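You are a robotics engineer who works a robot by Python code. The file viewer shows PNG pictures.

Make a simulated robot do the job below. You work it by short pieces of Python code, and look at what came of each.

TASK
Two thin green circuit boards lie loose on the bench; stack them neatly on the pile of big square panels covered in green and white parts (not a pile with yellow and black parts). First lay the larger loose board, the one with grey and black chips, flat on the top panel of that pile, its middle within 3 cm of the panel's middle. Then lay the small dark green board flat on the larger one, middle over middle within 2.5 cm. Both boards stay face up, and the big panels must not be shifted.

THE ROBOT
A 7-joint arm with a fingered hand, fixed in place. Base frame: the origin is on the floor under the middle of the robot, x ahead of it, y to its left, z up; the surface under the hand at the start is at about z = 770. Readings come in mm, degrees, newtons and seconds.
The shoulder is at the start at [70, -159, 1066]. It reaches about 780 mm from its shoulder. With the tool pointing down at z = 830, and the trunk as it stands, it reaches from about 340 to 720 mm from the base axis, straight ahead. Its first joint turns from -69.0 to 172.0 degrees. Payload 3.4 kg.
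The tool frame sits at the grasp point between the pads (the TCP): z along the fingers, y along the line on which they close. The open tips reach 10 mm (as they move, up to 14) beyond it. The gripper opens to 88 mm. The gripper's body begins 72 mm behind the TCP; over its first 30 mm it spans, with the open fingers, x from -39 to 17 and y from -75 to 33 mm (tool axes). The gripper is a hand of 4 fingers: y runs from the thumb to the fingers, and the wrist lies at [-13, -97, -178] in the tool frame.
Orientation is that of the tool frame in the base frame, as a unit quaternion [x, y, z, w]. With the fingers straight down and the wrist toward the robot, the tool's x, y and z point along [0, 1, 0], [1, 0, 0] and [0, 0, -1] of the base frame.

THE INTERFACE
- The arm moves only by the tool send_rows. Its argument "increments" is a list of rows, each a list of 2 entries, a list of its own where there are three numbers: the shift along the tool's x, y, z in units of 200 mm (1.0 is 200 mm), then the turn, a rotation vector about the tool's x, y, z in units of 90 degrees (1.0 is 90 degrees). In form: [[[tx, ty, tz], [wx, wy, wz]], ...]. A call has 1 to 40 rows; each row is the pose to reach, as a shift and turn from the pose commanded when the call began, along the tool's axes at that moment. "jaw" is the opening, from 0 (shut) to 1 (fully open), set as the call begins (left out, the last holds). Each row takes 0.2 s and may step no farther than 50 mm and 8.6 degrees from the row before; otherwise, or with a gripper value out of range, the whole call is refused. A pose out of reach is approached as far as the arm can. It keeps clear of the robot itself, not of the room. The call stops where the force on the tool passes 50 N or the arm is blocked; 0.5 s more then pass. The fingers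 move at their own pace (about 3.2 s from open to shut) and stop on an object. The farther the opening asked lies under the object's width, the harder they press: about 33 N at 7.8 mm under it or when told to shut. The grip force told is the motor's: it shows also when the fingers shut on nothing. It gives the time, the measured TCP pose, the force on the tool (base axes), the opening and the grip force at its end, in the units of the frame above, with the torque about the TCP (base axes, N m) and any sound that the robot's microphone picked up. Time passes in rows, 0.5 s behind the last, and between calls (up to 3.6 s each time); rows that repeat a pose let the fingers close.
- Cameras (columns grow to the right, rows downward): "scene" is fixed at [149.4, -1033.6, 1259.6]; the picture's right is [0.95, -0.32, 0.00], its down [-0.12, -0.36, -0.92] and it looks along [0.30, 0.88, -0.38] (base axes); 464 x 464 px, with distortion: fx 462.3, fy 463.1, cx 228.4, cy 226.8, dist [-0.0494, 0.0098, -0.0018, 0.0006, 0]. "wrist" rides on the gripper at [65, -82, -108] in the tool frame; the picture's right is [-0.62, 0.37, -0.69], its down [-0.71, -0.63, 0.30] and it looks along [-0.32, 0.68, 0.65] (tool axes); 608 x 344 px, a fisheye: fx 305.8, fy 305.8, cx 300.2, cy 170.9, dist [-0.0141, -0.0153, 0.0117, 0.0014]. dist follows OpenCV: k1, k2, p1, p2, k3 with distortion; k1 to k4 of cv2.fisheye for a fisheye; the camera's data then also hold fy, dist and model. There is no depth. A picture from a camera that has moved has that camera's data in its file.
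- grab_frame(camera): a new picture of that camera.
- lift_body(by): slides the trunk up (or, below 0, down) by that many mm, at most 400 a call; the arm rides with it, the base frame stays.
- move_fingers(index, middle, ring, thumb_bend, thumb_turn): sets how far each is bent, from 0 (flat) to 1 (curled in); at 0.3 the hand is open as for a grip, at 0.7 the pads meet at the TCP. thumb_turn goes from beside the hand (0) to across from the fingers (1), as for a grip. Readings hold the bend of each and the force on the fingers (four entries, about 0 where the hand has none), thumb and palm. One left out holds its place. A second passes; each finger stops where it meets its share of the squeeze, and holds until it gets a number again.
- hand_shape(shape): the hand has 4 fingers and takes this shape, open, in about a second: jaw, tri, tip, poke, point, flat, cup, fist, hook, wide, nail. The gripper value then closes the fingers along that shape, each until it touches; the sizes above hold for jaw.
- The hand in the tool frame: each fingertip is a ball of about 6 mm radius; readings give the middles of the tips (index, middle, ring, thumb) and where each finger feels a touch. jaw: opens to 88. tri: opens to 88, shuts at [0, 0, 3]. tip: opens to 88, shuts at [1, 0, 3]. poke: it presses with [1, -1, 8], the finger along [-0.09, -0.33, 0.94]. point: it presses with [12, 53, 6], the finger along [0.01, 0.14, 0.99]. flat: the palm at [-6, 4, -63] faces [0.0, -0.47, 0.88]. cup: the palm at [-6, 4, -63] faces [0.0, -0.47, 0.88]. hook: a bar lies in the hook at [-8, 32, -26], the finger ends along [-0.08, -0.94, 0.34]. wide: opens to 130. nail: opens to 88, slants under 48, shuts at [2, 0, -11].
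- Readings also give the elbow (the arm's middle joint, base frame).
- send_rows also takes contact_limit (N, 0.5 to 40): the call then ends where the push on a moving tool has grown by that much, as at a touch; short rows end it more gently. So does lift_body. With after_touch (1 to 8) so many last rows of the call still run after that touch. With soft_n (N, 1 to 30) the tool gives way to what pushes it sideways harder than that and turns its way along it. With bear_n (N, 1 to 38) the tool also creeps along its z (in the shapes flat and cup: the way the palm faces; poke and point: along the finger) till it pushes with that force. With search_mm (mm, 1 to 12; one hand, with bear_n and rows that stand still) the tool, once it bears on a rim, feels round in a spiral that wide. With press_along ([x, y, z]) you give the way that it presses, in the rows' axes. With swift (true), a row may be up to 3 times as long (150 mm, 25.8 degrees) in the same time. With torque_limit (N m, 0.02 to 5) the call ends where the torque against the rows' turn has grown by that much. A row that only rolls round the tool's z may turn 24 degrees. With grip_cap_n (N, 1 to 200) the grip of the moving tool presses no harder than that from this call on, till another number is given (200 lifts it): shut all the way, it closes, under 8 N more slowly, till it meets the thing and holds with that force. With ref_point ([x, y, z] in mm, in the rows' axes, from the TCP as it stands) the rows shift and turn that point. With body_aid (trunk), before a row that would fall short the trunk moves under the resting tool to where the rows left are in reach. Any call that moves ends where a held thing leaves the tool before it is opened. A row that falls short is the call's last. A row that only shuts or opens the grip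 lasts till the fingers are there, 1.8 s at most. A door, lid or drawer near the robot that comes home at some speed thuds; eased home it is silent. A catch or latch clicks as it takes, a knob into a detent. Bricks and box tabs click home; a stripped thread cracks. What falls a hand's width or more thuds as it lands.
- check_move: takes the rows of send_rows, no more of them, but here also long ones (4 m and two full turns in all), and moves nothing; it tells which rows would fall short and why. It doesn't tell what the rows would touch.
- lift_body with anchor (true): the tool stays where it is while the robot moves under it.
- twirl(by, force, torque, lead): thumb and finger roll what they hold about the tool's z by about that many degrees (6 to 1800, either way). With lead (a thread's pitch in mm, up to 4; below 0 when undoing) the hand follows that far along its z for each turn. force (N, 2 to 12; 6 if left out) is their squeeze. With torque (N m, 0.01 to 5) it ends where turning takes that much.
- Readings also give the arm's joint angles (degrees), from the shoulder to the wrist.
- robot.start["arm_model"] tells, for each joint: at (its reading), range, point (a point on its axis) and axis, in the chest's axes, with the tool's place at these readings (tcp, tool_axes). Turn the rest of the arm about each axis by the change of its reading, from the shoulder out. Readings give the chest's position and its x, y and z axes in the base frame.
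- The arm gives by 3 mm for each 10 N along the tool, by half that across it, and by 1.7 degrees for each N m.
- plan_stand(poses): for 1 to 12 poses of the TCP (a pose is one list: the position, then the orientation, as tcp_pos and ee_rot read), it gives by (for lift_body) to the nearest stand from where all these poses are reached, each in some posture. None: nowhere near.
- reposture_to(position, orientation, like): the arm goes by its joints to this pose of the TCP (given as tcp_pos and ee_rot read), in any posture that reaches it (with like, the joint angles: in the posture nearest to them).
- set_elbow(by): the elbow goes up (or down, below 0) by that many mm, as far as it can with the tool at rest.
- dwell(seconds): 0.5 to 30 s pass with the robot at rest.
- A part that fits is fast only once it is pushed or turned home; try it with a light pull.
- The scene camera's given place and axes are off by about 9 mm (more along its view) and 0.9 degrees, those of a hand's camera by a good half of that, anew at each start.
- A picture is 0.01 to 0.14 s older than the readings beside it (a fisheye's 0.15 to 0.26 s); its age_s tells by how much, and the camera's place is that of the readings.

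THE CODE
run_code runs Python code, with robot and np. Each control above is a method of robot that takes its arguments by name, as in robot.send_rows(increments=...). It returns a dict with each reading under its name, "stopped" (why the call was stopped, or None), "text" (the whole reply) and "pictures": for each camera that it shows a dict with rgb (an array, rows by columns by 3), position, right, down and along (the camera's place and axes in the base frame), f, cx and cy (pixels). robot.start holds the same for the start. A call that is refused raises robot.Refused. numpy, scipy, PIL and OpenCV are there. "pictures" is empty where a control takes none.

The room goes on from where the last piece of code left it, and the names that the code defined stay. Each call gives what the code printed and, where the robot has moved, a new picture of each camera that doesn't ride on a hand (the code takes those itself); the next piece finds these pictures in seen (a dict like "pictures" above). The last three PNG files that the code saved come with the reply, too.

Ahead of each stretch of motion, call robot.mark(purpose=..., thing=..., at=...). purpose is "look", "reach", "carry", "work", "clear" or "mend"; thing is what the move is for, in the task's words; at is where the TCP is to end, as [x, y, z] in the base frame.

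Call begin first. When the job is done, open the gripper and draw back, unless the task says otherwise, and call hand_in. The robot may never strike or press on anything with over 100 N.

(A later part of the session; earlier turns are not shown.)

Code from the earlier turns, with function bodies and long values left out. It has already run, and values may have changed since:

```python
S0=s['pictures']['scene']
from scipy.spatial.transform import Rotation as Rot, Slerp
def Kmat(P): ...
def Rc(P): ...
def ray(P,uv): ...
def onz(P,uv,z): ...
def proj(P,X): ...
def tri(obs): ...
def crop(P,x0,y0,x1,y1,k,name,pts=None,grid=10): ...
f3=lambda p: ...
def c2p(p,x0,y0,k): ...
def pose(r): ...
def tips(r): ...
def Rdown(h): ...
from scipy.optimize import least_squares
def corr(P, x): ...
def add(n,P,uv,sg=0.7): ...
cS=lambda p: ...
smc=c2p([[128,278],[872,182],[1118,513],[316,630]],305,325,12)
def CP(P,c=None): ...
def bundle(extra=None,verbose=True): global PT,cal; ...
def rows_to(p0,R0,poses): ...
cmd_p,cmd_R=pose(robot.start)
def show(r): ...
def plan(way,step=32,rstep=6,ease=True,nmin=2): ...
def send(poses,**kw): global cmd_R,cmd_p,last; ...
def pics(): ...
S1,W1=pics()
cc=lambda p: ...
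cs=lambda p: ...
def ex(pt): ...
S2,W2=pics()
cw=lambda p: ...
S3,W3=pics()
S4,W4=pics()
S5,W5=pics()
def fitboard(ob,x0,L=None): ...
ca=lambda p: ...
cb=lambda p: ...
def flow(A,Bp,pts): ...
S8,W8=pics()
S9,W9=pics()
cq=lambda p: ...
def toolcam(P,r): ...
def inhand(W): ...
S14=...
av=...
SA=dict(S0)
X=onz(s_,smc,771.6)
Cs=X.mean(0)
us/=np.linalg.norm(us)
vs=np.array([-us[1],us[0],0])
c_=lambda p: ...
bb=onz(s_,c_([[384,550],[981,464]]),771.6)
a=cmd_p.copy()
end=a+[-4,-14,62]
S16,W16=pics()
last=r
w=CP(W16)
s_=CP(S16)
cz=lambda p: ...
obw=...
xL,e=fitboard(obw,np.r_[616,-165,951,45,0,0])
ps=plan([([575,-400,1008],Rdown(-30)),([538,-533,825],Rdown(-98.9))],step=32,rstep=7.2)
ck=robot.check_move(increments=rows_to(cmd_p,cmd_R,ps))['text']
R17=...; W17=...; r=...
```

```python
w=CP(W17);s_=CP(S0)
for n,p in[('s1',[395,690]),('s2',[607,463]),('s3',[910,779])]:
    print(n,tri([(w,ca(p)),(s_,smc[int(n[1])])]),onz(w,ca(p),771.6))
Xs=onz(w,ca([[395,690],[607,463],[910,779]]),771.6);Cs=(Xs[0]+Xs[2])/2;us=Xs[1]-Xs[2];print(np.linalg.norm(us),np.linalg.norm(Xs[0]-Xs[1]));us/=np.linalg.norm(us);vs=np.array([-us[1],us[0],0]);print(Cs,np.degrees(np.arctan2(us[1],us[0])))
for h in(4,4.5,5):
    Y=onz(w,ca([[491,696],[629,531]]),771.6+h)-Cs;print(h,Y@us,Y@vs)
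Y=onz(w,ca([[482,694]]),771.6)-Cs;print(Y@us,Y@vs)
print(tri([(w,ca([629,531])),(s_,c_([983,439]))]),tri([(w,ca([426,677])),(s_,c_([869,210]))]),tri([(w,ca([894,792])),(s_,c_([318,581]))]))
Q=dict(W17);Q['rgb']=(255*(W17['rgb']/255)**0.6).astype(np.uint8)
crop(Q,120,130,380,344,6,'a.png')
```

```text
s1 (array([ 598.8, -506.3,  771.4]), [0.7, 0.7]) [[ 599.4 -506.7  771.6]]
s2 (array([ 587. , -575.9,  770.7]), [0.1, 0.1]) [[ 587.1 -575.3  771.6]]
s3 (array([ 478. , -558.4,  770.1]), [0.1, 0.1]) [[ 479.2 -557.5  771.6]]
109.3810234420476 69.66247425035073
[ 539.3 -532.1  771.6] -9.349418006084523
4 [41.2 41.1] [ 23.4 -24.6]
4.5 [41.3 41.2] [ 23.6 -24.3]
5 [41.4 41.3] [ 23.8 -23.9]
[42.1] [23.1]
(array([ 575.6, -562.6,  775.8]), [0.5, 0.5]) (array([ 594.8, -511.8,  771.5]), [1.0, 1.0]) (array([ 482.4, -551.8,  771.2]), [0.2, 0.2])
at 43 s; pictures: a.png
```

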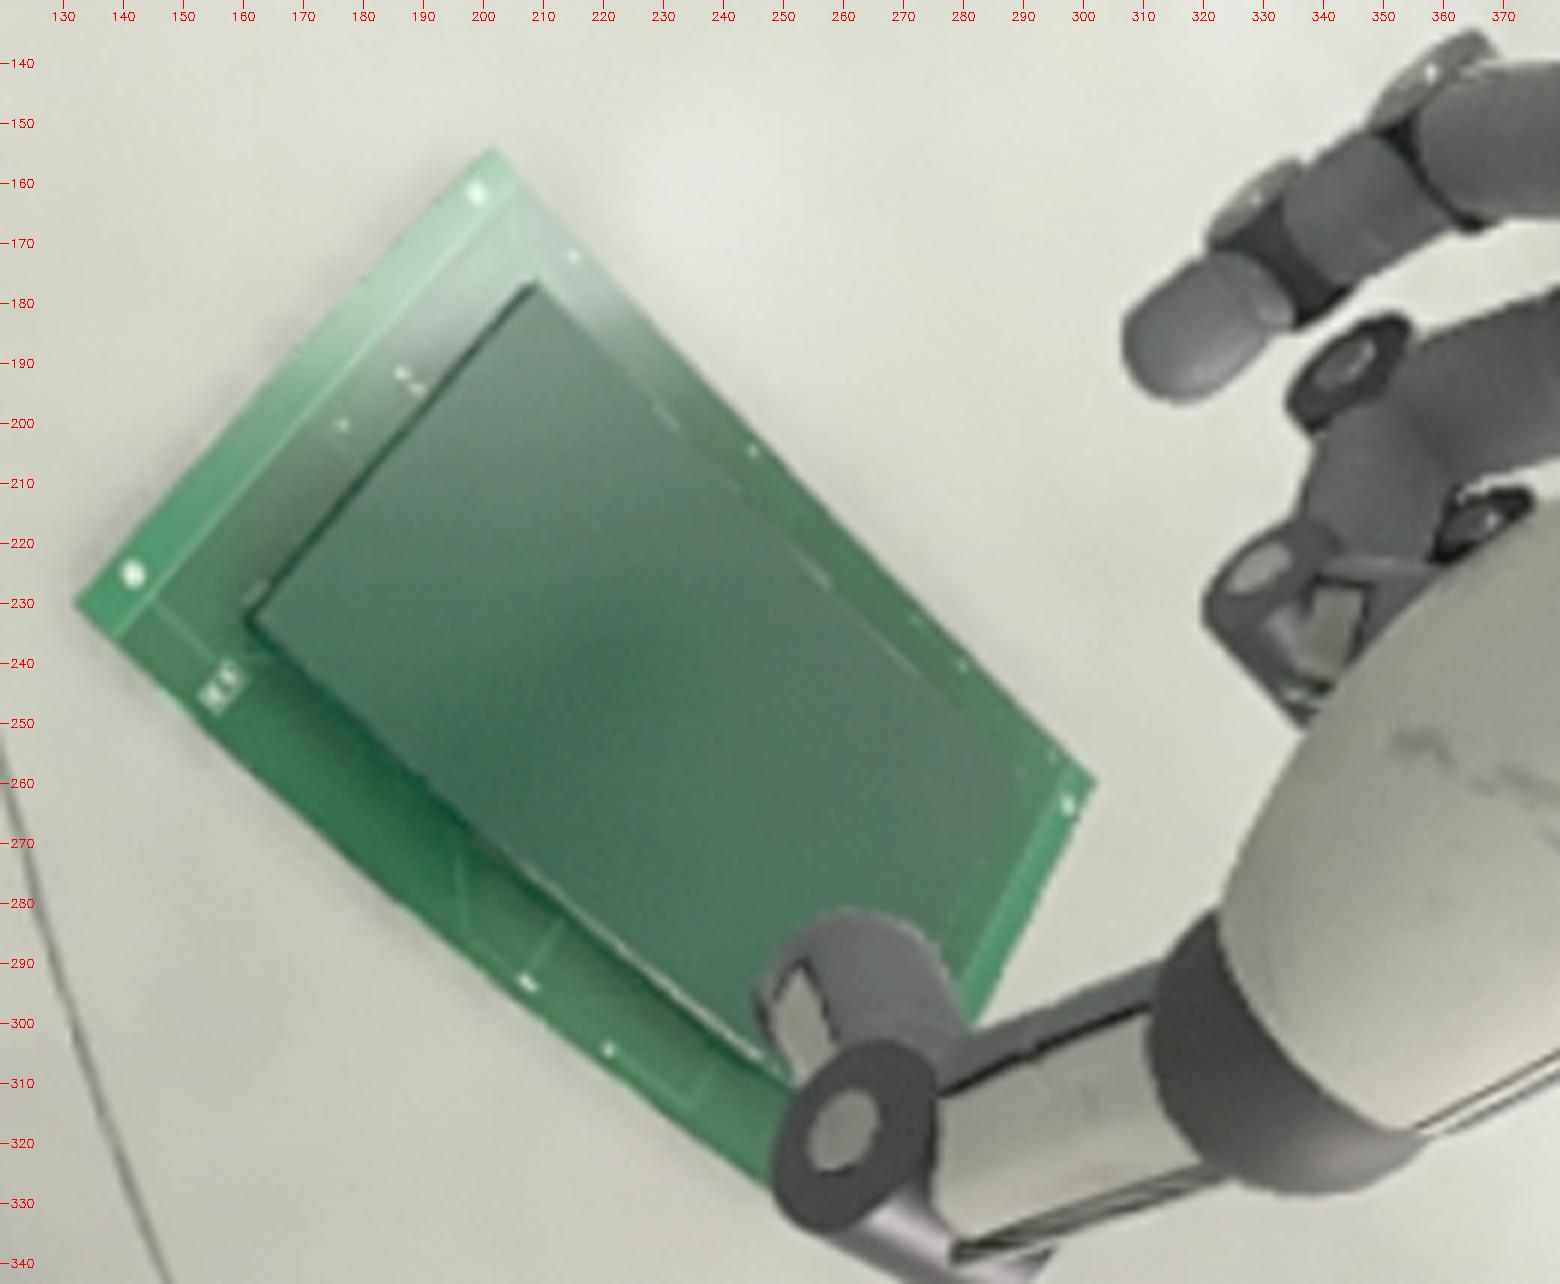

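```python
Rs=Rdown(-99.5);Cs=np.array([538.9,-532.3,771.4])
off=cmd_p-pose(last)[0]
tgt=Cs-Rs.apply([0.6,-0.4,0]);tgt[2]=783
robot.mark(purpose='reach',thing='small dark green board',at=[tgt[0],tgt[1],772])
r=send(plan([(tgt+off,Rs)],step=22),jaw=0.6)
R18=r;S18,W18=pics();T=tips(r)
print((T-Cs)@us,(T-Cs)@vs,T[:,2])
blk=np.array([Cs+a*41.4*us+b*23.8*vs+[0,0,5] for a in(1,0,-1) for b in(1,-1)]);brd=np.array([Cs+a*55*us+b*35*vs for a in(1,-1) for b in(1,-1)])
def br(P):
    Q=dict(P);Q['rgb']=(255*(P['rgb']/255)**0.6).astype(np.uint8);return Q
crop(br(W18),140,110,400,344,6,'a.png',proj(CP(W18),np.r_[T[[0,3]],blk,brd]));crop(br(S18),300,290,410,390,11,'b.png',proj(CP(S18),T[[0,3]]))
```

```text
{'stopped': None, 'time': 44.7, 'tcp_pos': [538.3, -532.9, 783.9], 'ee_rot': [0.997, -0.082, -0.003, -0.002], 'contact_force': [-0.2, -0.3, 0.0], 'ft_torque': [0.03, -0.02, -0.02], 'gripper_width': 53.8, 'grasp_force': 0.1, 'finger forces': [0.1, 0.0, 0.1, 0.0, 0.0, 0.0], 'fingertips': [[0.7, 32.4, -7.2], [-7.3, -3.8, -40.2], [-20.6, -5.9, -46.2], [-0.4, -33.4, -7.6]], 'joint angles': [101.0, 38.6, 18.1, 41.1, -70.8, -61.2, 99.8], 'elbow': [294.5, -327.1, 1081.5], 'chest position': [-0.1, -1.8, 1066.0]}
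heading -99.4 z [-0.006, 0.004, -1.0]
[  0.2  -7.5 -20.8  -0.8] [-33.1   3.    5.1  32.7] [791.  824.2 830.2 791.6]
at 45 s; pictures: scene, a.png, b.png
```

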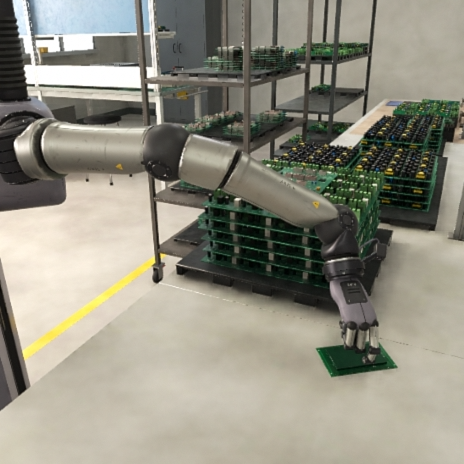

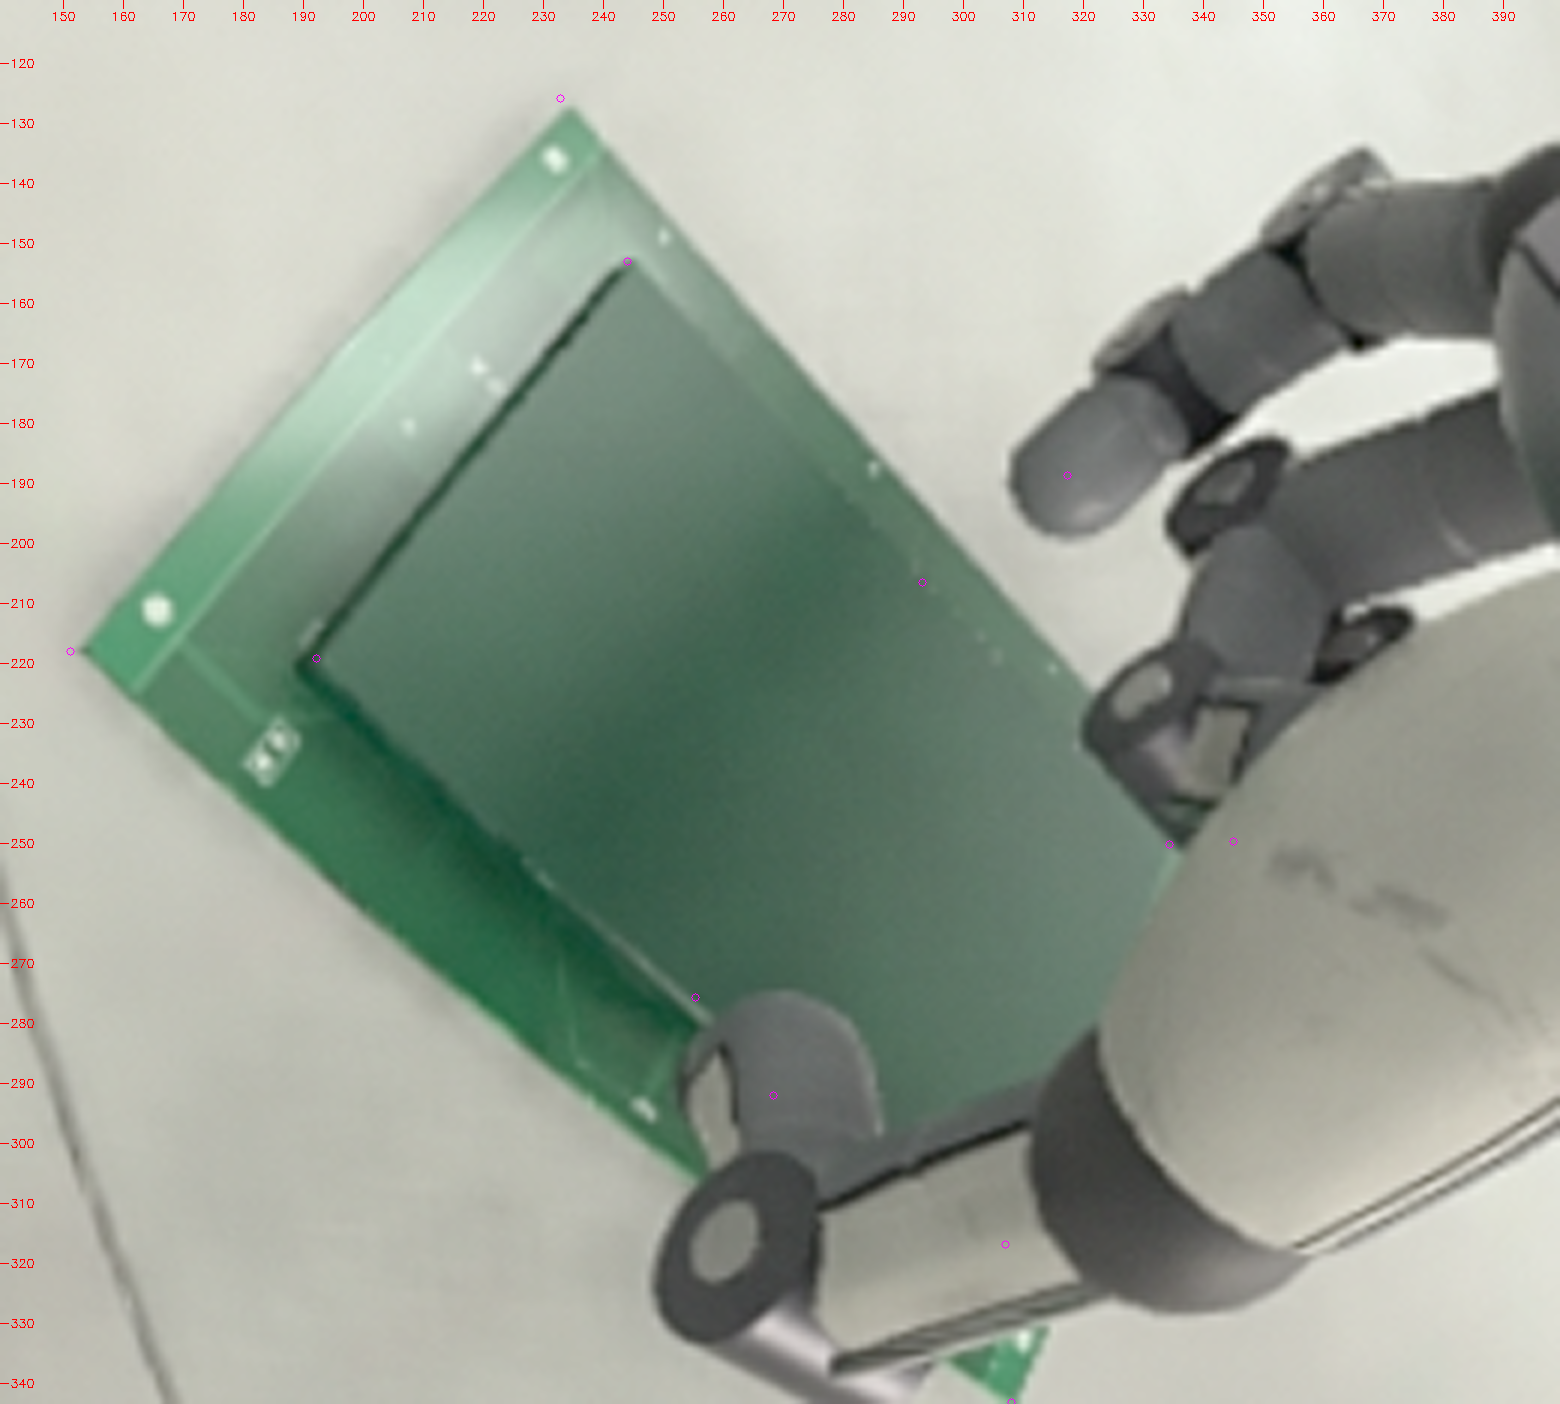

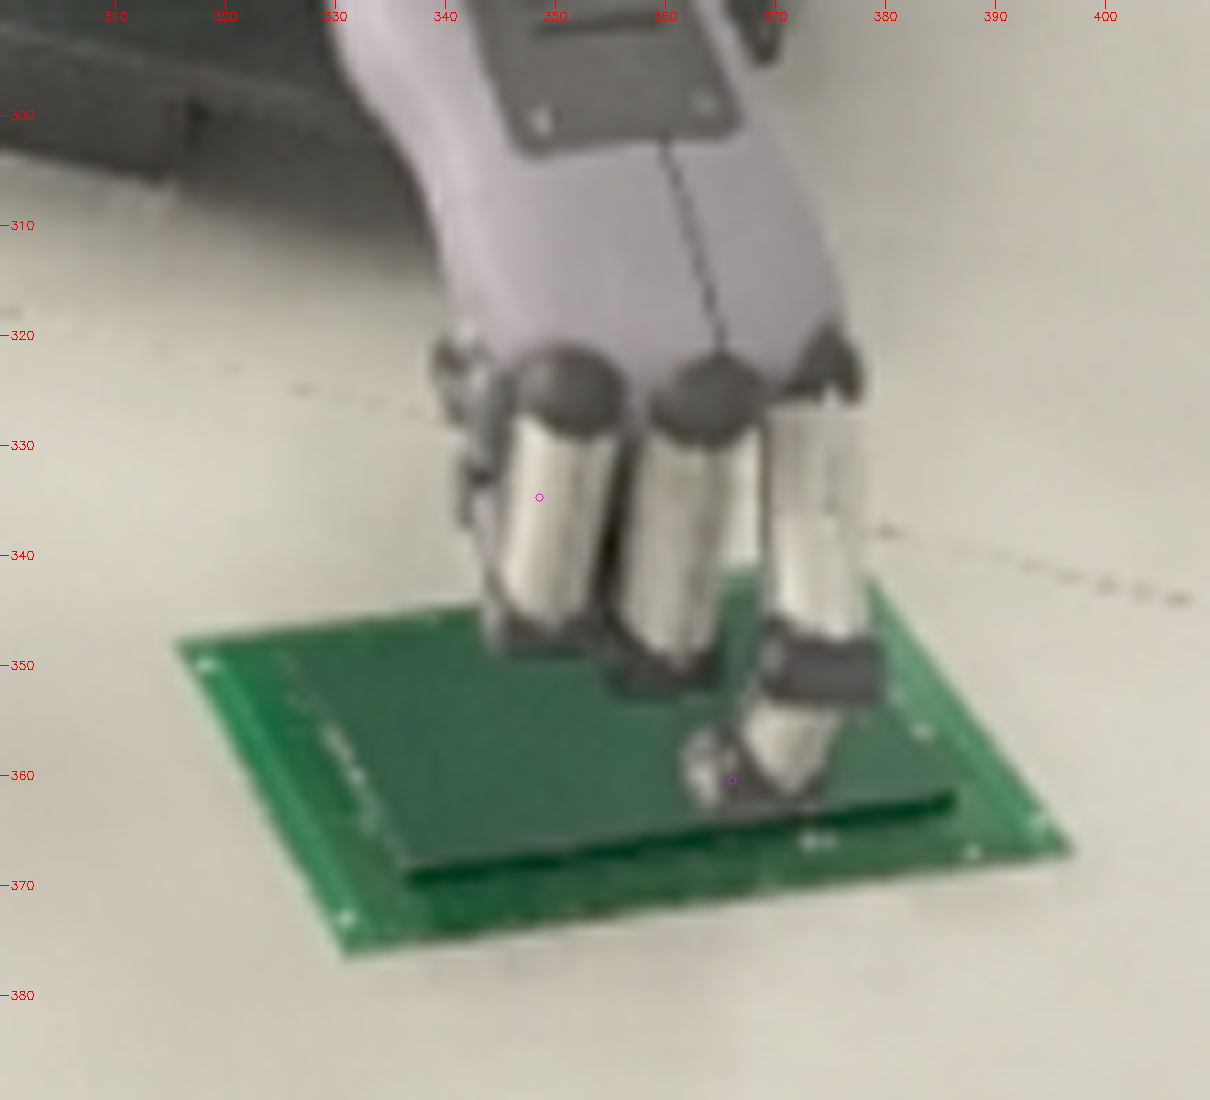

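```python
a=cmd_p+0.2*us+0.5*vs
r=send([(a-[0,0,h],cmd_R) for h in(4,7,9,10.5,11.5,12.5,13.5,14.5,15.5,16.5,17.5)],contact_limit=3)
print(r['text'])
R19=r;S19,W19=pics();T=tips(r)
print((T-Cs)@us,(T-Cs)@vs,T[:,2])
crop(br(W19),140,110,400,344,6,'a.png',proj(CP(W19),np.r_[T[[0,3]],blk,brd]));crop(br(S19),300,290,410,390,11,'b.png',proj(CP(S19),T[[0,3]]))
```

```text
{'stopped': "stopped in row 10: the force on the tool changed by as much as was asked; the commanded pose now lies on the row's line, as far along as the tool got", 'time': 47.2, 'tcp_pos': [539.6, -531.5, 771.9], 'ee_rot': [0.997, -0.083, -0.003, -0.002], 'contact_force': [0.7, -0.4, 2.4], 'ft_torque': [0.04, -0.02, -0.01], 'gripper_width': 53.6, 'grasp_force': 0.0, 'finger forces': [0.5, 0.1, 0.1, 0.1, 0.5, 0.0], 'fingertips': [[-0.4, 34.0, -8.0], [-7.3, -3.8, -40.2], [-20.6, -5.9, -46.2], [1.2, -32.7, -7.7]], 'joint angles': [98.0, 37.9, 18.5, 38.9, -69.6, -60.2, 99.7], 'elbow': [299.2, -320.4, 1069.7], 'chest position': [-0.2, -1.7, 1066.0]}
heading -99.5 z [-0.006, 0.004, -1.0]
time: 47.2
tcp_pos: [539.6, -531.5, 771.9]
ee_rot: [0.997, -0.083, -0.003, -0.002]
contact_force: [0.7, -0.4, 2.4]
ft_torque: [0.04, -0.02, -0.01]
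gripper_width: 53.6
grasp_force: 0.0
shape: nail
bend: [0.5, 0.93, 0.95, 0.38, 1.0]
finger forces: [0.5, 0.1, 0.1, 0.1, 0.5, 0.0]
fingertips: [[-0.4, 34.0, -8.0], [-7.3, -3.8, -40.2], [-20.6, -5.9, -46.2], [1.2, -32.7, -7.7]]
touch: [[2.7, 32.8, -1.2], -, -, [-2.5, -29.7, -1.6]]
joint angles: [98.0, 37.9, 18.5, 38.9, -69.6, -60.2, 99.7]
elbow: [299.2, -320.4, 1069.7]
joints allow a turn about the tool's z of: [10.0, -60.0]
trunk travel left (down, up): [-689.0, 151.0]
chest position: [-0.2, -1.7, 1066.0]
chest axes: [[1.0, 0.0, -0.0008], [0.0, 1.0, 0.0015], [0.0008, -0.0015, 1.0]]
stopped in row 10: the force on the tool changed by as much as was asked; the commanded pose now lies on the row's line, as far along as the tool got
[  0.1  -6.5 -19.7   1.9] [-33.1   4.6   6.7  33.6] [779.8 812.2 818.2 779.7]
at 47 s; pictures: scene, a.png, b.png
```

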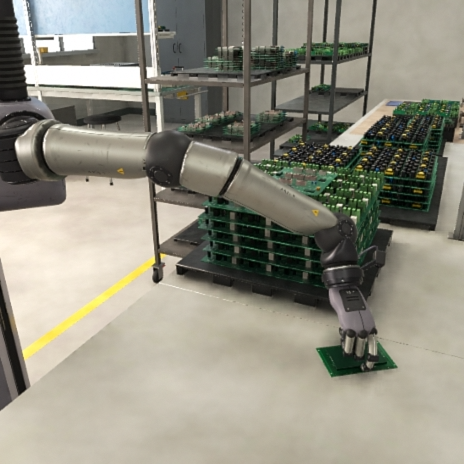

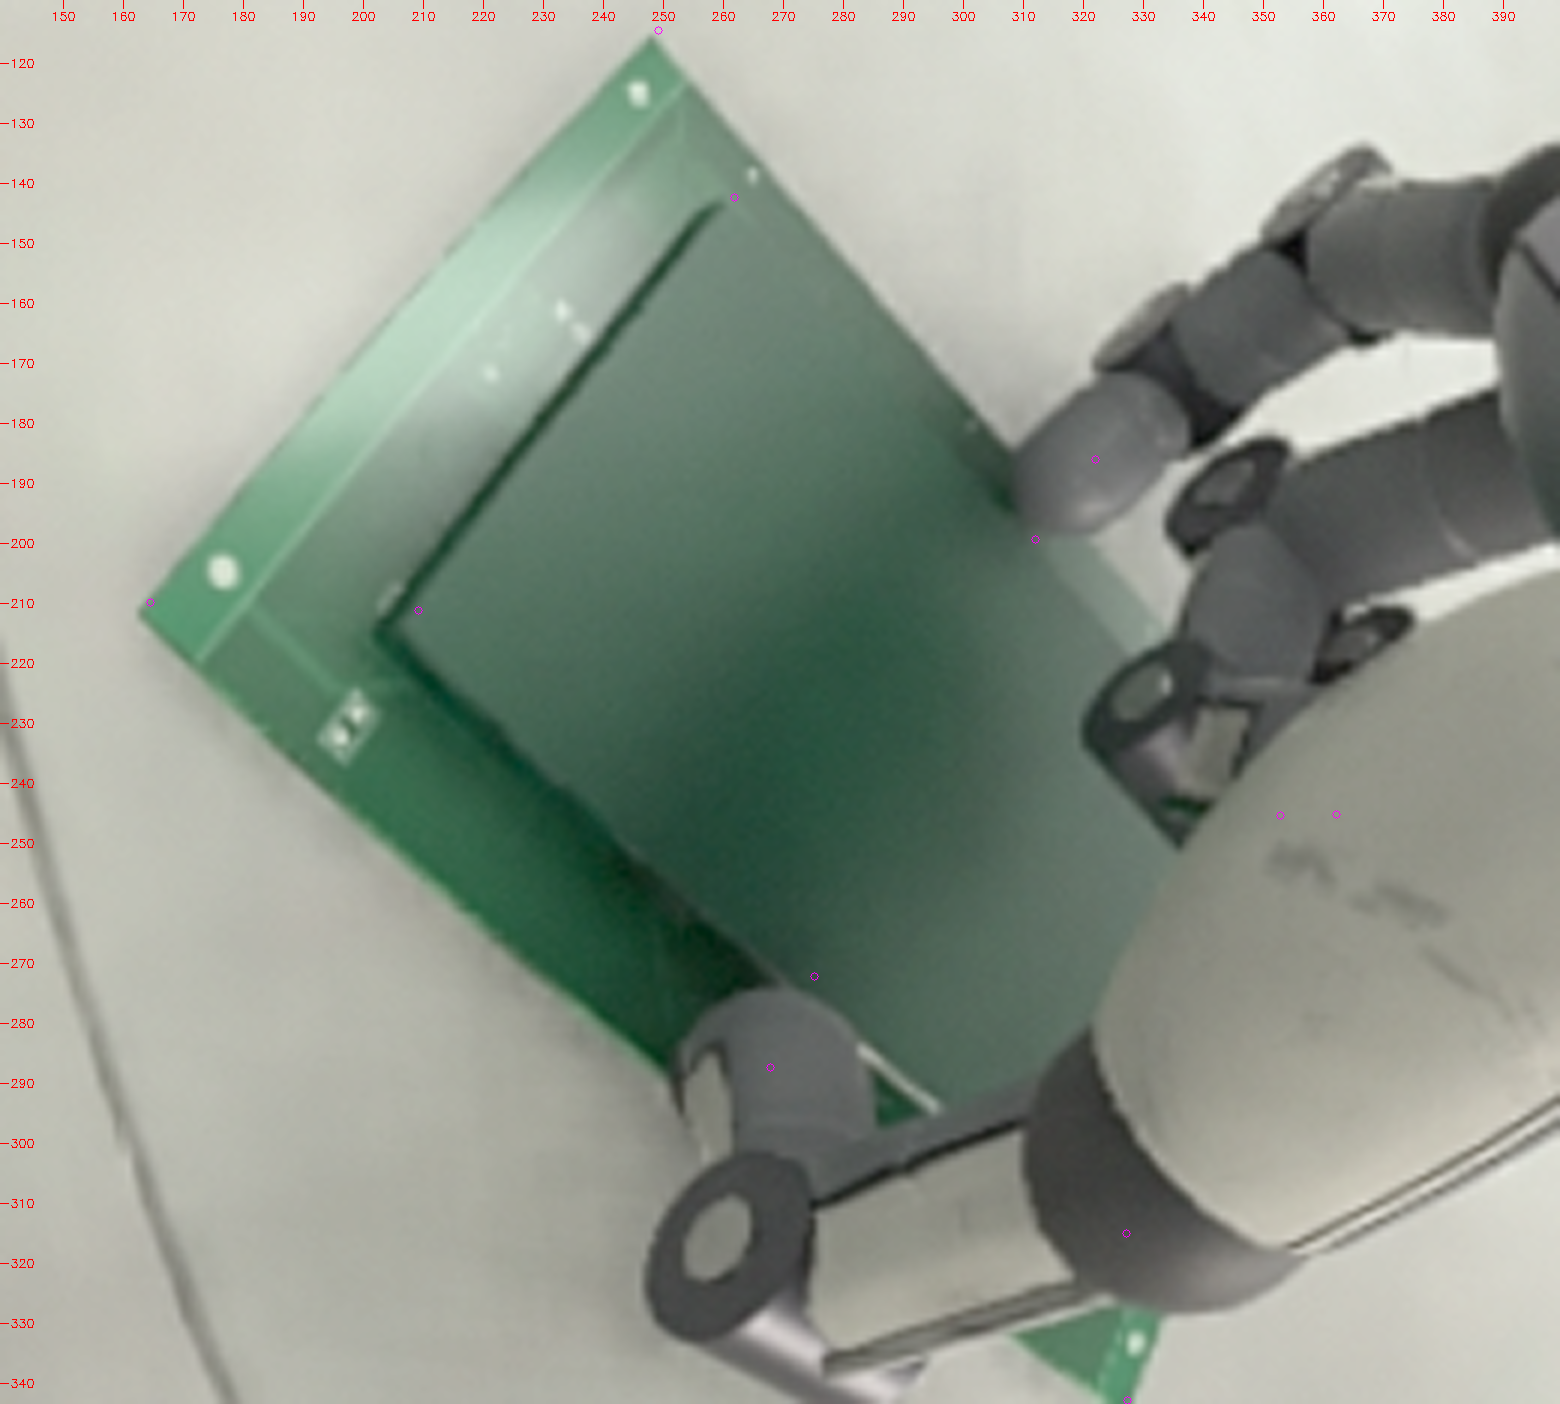

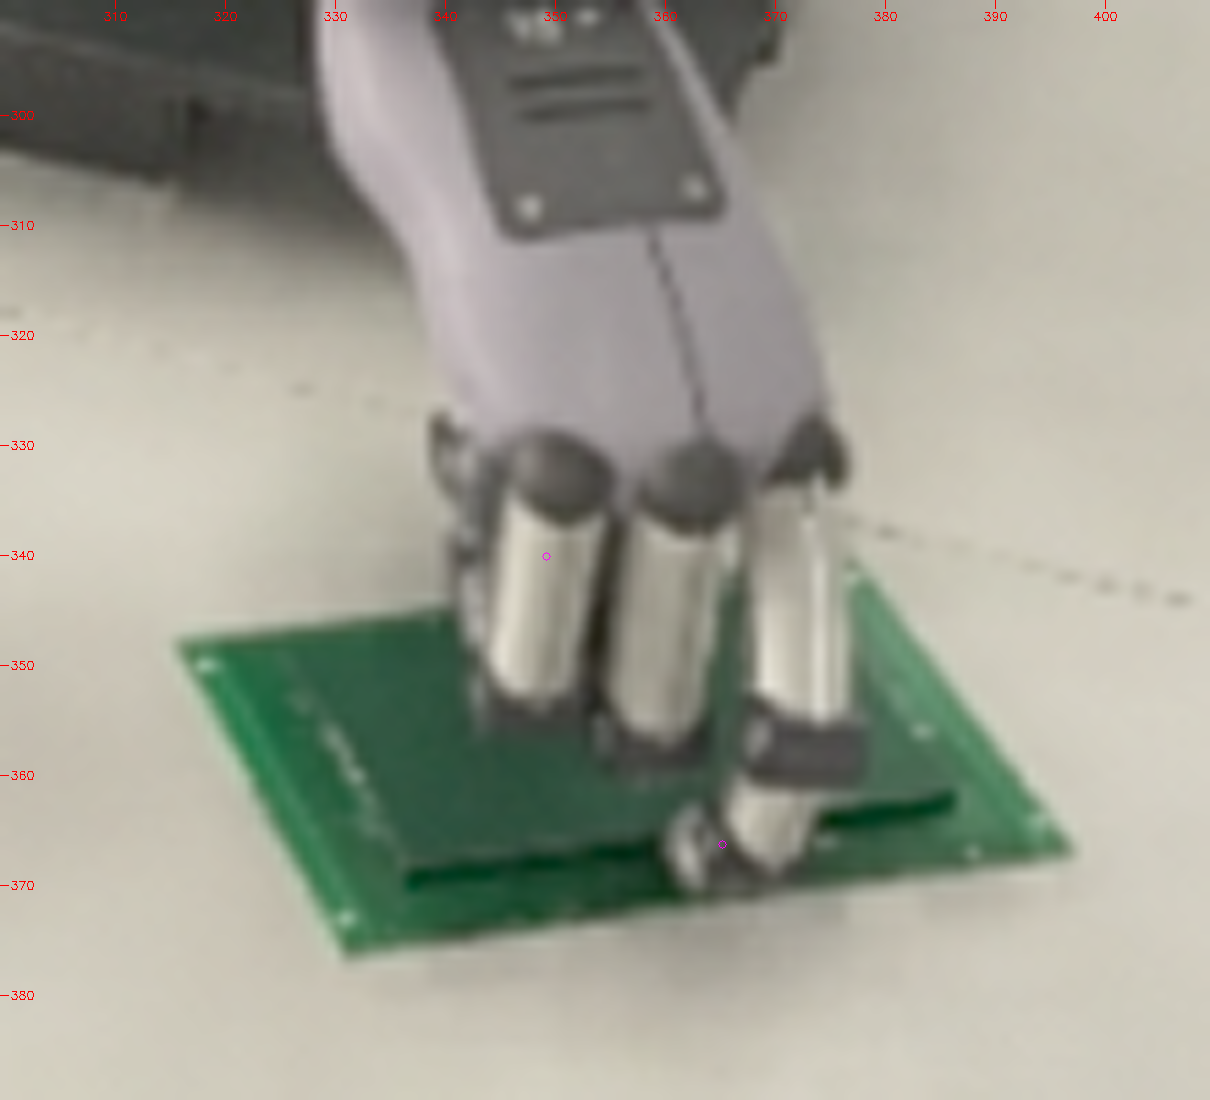

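```python
a=cmd_p.copy()
r=send([(a-[0,0,h],cmd_R) for h in(1,2,2.5,2.5)],jaw=0.55,grip_cap_n=6,bear_n=3)
print(r['text'])
cmd_p,cmd_R=pose(r)
S20,W20=pics();T=tips(r)
crop(br(W20),140,110,400,344,6,'a.png')
```

```text
{'stopped': None, 'time': 48.7, 'tcp_pos': [538.7, -533.1, 768.6], 'ee_rot': [0.997, -0.083, -0.001, -0.001], 'contact_force': [-0.5, 0.5, 2.0], 'ft_torque': [-0.02, -0.01, 0.03], 'gripper_width': 43.9, 'grasp_force': 1.4, 'finger forces': [1.5, 0.0, 0.1, 0.0, 1.5, 0.0], 'fingertips': [[0.3, 28.1, -11.0], [-6.4, -3.1, -43.7], [-20.8, -5.0, -49.7], [-0.2, -28.7, -11.4]], 'joint angles': [97.2, 37.7, 18.7, 38.1, -69.3, -60.0, 99.5], 'elbow': [298.1, -321.7, 1070.2], 'chest position': [-0.4, -1.5, 1066.0]}
heading -99.5 z [-0.002, 0.002, -1.0]
time: 48.7
tcp_pos: [538.7, -533.1, 768.6]
ee_rot: [0.997, -0.083, -0.001, -0.001]
contact_force: [-0.5, 0.5, 2.0]
ft_torque: [-0.02, -0.01, 0.03]
gripper_width: 43.9
grasp_force: 1.4
shape: nail
bend: [0.56, 0.96, 0.98, 0.38, 1.0]
finger forces: [1.5, 0.0, 0.1, 0.0, 1.5, 0.0]
fingertips: [[0.3, 28.1, -11.0], [-6.4, -3.1, -43.7], [-20.8, -5.0, -49.7], [-0.2, -28.7, -11.4]]
touch: [[-0.6, 25.0, -8.0], -, -, [0.7, -25.2, -8.4]]
joint angles: [97.2, 37.7, 18.7, 38.1, -69.3, -60.0, 99.5]
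elbow: [298.1, -321.7, 1070.2]
joints allow a turn about the tool's z of: [10.0, -60.0]
trunk travel left (down, up): [-689.0, 151.0]
chest position: [-0.4, -1.5, 1066.0]
chest axes: [[1.0, 0.0001, -0.0005], [-0.0001, 1.0, 0.0013], [0.0005, -0.0013, 1.0]]
at 49 s; pictures: scene, a.png
```

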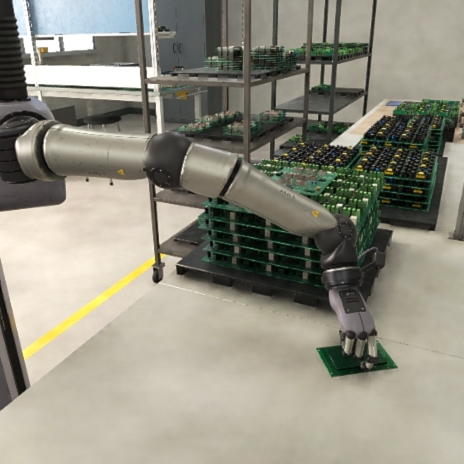

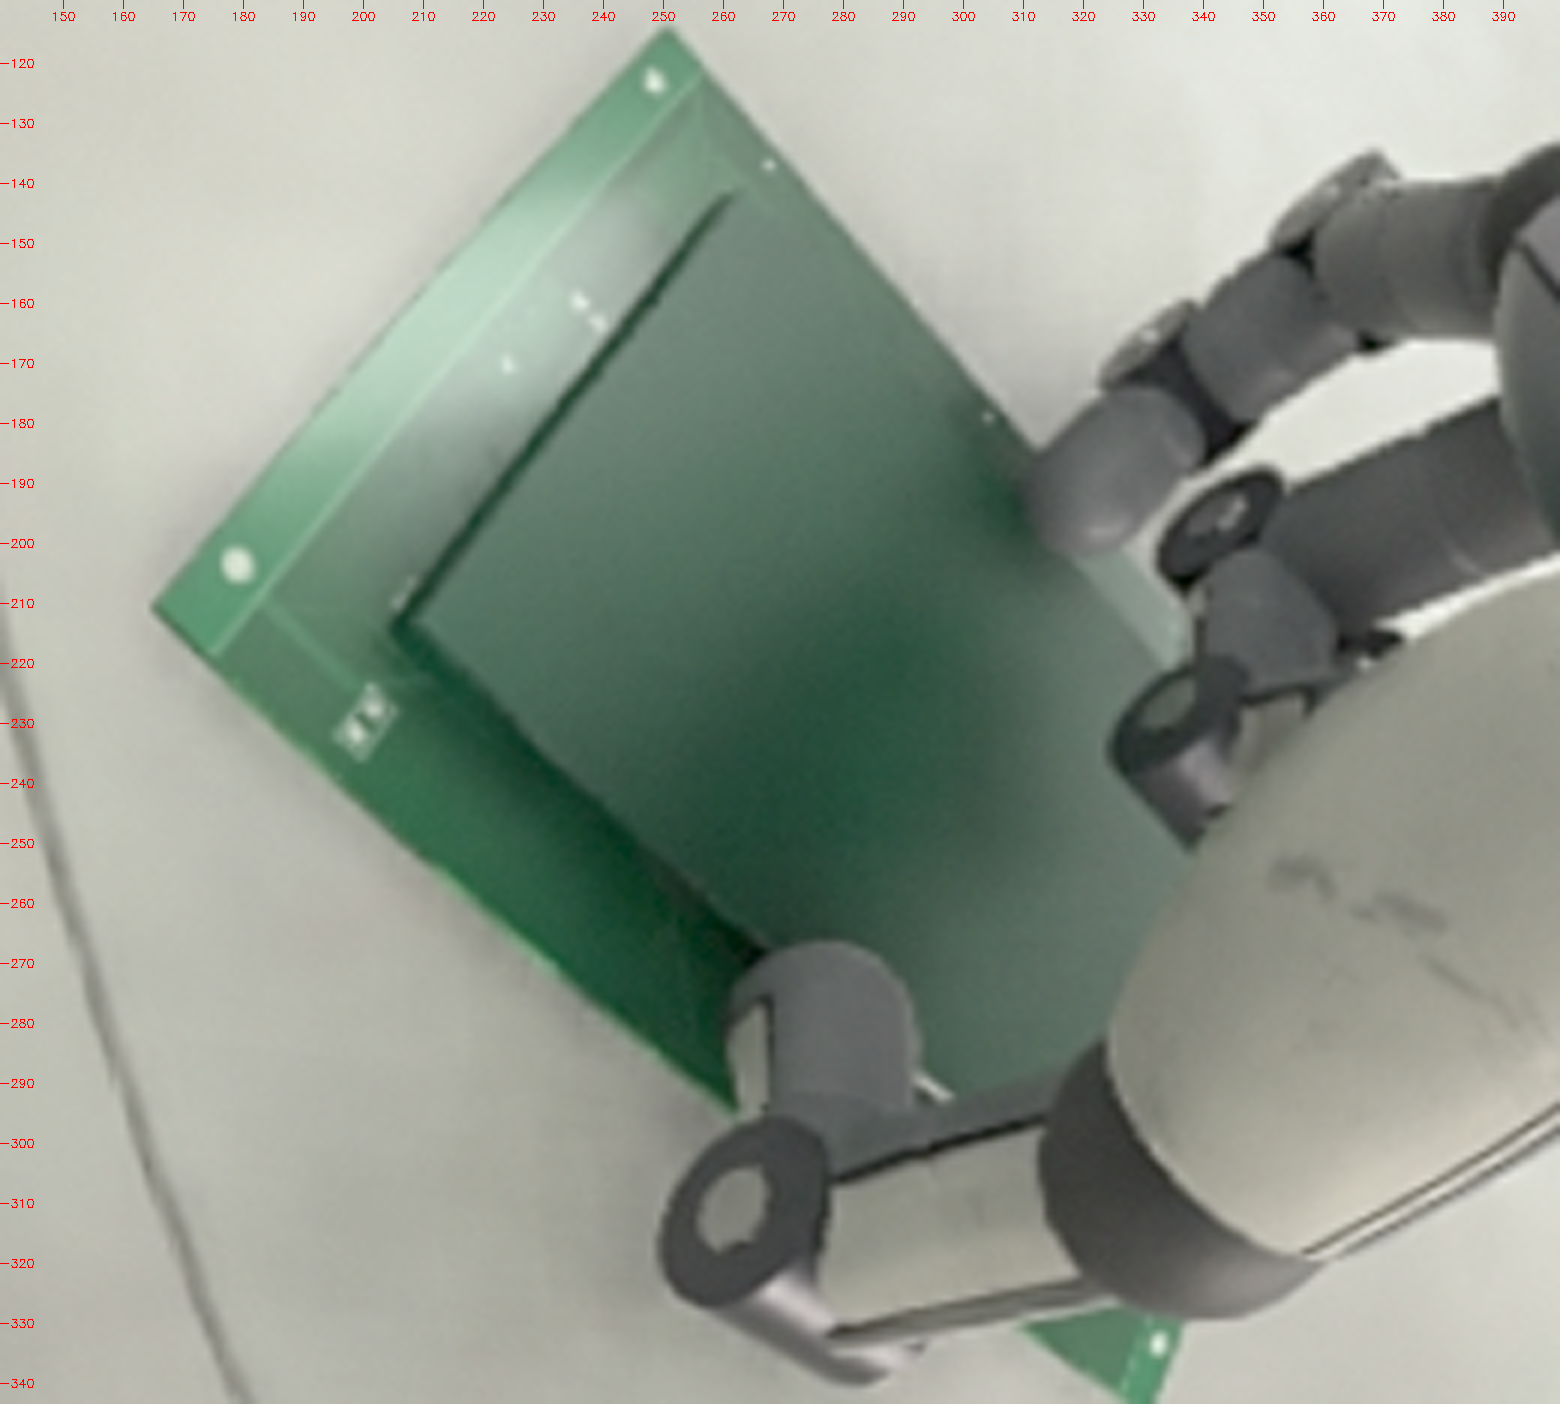

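```python
cr=lambda p:c2p(p,140,110,6)
LS={'s1':np.array([55,35,0.]),'s2':np.array([55,-35,0.]),'s3':np.array([-55,-35,0.]),'s0':np.array([-55,35,0.])}
def fitflat(ob):
    def res(x):
        R=Rot.from_euler('Z',x[3],degrees=True);return np.concatenate([proj(P,x[:3]+R.apply(LS[n]))[0]-np.ravel(uv) for n,P,uv in ob])
    o=least_squares(res,[539,-532,771,-9]);return o.x,np.round(np.abs(o.fun).max(),2)
c17=lambda p:c2p(p,120,130,6)
for W,rr,o in[(W17,R17,[('s1',c17([71,602])),('s2',c17([493,145])),('s3',c17([1100,782]))]),(W18,R18,[('s1',cr([80,650])),('s2',cr([572,105])),('s0',cr([1013,1407]))]),(W19,R19,[('s1',cr([135,611])),('s2',cr([651,35])),('s0',cr([1126,1412]))])]:
    x,e=fitflat([(n,CP(W),uv) for n,uv in o]);p,R=pose(rr);print(x,e,'in tool',R.inv().apply(x[:3]-p))
x,e=fitflat([('s1',CP(W19),cr([135,611])),('s2',CP(W19),cr([651,35])),('s0',CP(W19),cr([1126,1412]))]);Rr=Rot.from_euler('Z',x[3],degrees=True)
print('bottom corner',Rr.inv().apply(onz(CP(W19),cr([372,634]),x[2])-x[:3]))
for h in(3,4,5,6):print(h,Rr.inv().apply(onz(CP(W19),cr([[398,624],[724,201],[900,1075]]),x[2]+h)-x[:3]).ravel())
print('fid',Rr.inv().apply(onz(CP(W19),cr([[223,571],[638,93],[1136,1341],[753,174],[562,310],[490,374],[349,726]]),x[2])-x[:3]))
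crop(br(W20),235,160,365,344,8,'a.png')
```

```text
[ 539.1 -531.9  771.3   -9.7] 0.24 in tool [ 0.7 -1.4 53. ]
[ 538.  -532.3  771.3   -9.9] 0.09 in tool [-0.3 -0.5 12.7]
[ 539.5 -531.   771.9   -9.3] 0.39 in tool [-0.2 -0.5 -0. ]
bottom corner [[41.4 23.9  0. ]]
3 [ 41.2  23.5   3.   41.1 -25.5   3.  -12.8  23.4   3. ]
4 [ 41.4  24.    4.   41.4 -24.5   4.  -12.1  23.9   4. ]
5 [ 41.7  24.5   5.   41.7 -23.6   5.  -11.3  24.4   5. ]
6 [ 42.   25.    6.   41.9 -22.6   6.  -10.6  24.9   6. ]
fid [[ 52.3  28.4   0. ]
 [ 52.2 -29.1   0. ]
 [-52.9  28.4   0. ]
 [ 39.8 -33.1   0. ]
 [ 45.2  -7.5   0. ]
 [ 46.4   1.6   0. ]
 [ 38.9  30.2   0. ]]
at 49 s; pictures: a.png
```

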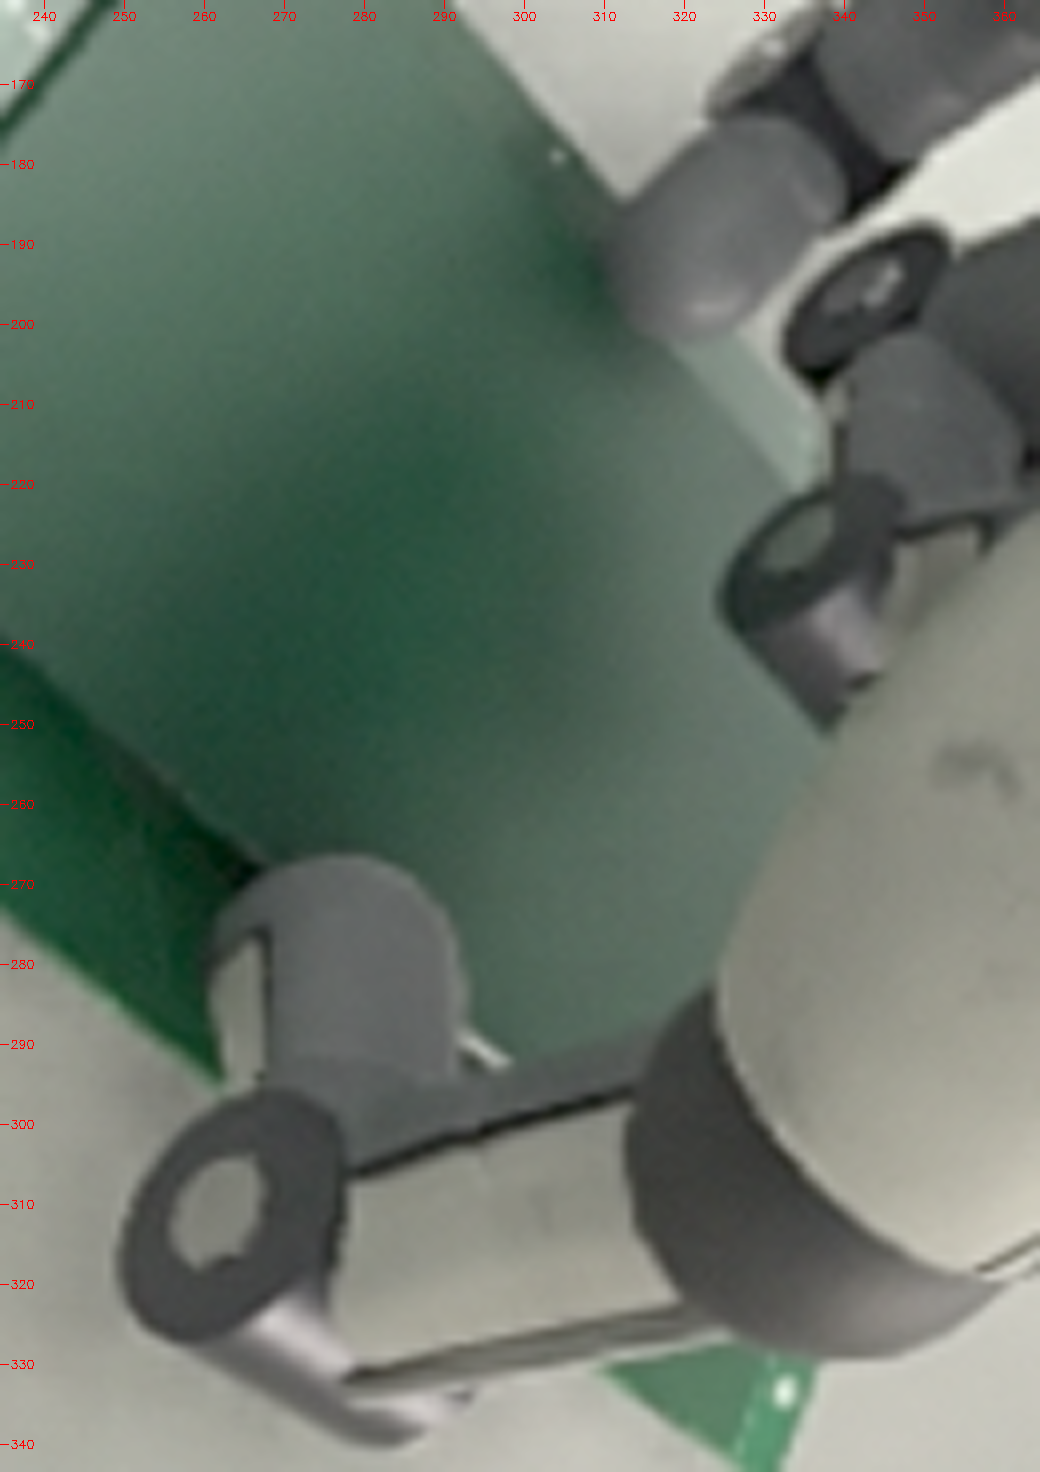

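```python
a=cmd_p.copy()
r=send([(a-[0,0,h],cmd_R) for h in(0.6,0.8,0.8)],jaw=0.0,grip_cap_n=6,bear_n=4)
print(r['text'])
cmd_p,cmd_R=pose(r)
R21=r;S21,W21=pics();T=tips(r)
crop(br(W21),140,110,400,344,6,'a.png')
```

```text
{'stopped': None, 'time': 49.6, 'tcp_pos': [538.6, -532.8, 768.9], 'ee_rot': [0.997, -0.082, -0.001, 0.0], 'contact_force': [-0.6, 1.0, 4.4], 'ft_torque': [-0.05, 0.0, 0.01], 'gripper_width': 43.2, 'grasp_force': 5.2, 'finger forces': [7.1, 0.0, 0.0, 0.0, 7.1, 0.1], 'fingertips': [[0.8, 27.7, -10.6], [-6.5, -3.9, -45.5], [-21.6, -4.8, -52.4], [-0.3, -27.1, -11.0]], 'joint angles': [97.1, 37.7, 18.6, 38.1, -69.3, -60.0, 99.6], 'elbow': [298.8, -323.9, 1068.8], 'chest position': [-0.4, -1.0, 1065.3]}
heading -99.4 z [-0.002, 0.0, -1.0]
time: 49.6
tcp_pos: [538.6, -532.8, 768.9]
ee_rot: [0.997, -0.082, -0.001, 0.0]
contact_force: [-0.6, 1.0, 4.4]
ft_torque: [-0.05, 0.0, 0.01]
gripper_width: 43.2
grasp_force: 5.2
shape: nail
bend: [0.57, 0.98, 1.0, 0.38, 1.0]
finger forces: [7.1, 0.0, 0.0, 0.0, 7.1, 0.1]
fingertips: [[0.8, 27.7, -10.6], [-6.5, -3.9, -45.5], [-21.6, -4.8, -52.4], [-0.3, -27.1, -11.0]]
touch: [[-0.9, 25.2, -6.6], -, -, [-1.1, -24.9, -6.9]]
joint angles: [97.1, 37.7, 18.6, 38.1, -69.3, -60.0, 99.6]
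elbow: [298.8, -323.9, 1068.8]
joints allow a turn about the tool's z of: [10.0, -60.0]
trunk travel left (down, up): [-689.0, 151.0]
chest position: [-0.4, -1.0, 1065.3]
chest axes: [[1.0, 0.0001, -0.0002], [-0.0001, 1.0, 0.0009], [0.0002, -0.0009, 1.0]]
at 50 s; pictures: scene, a.png
```

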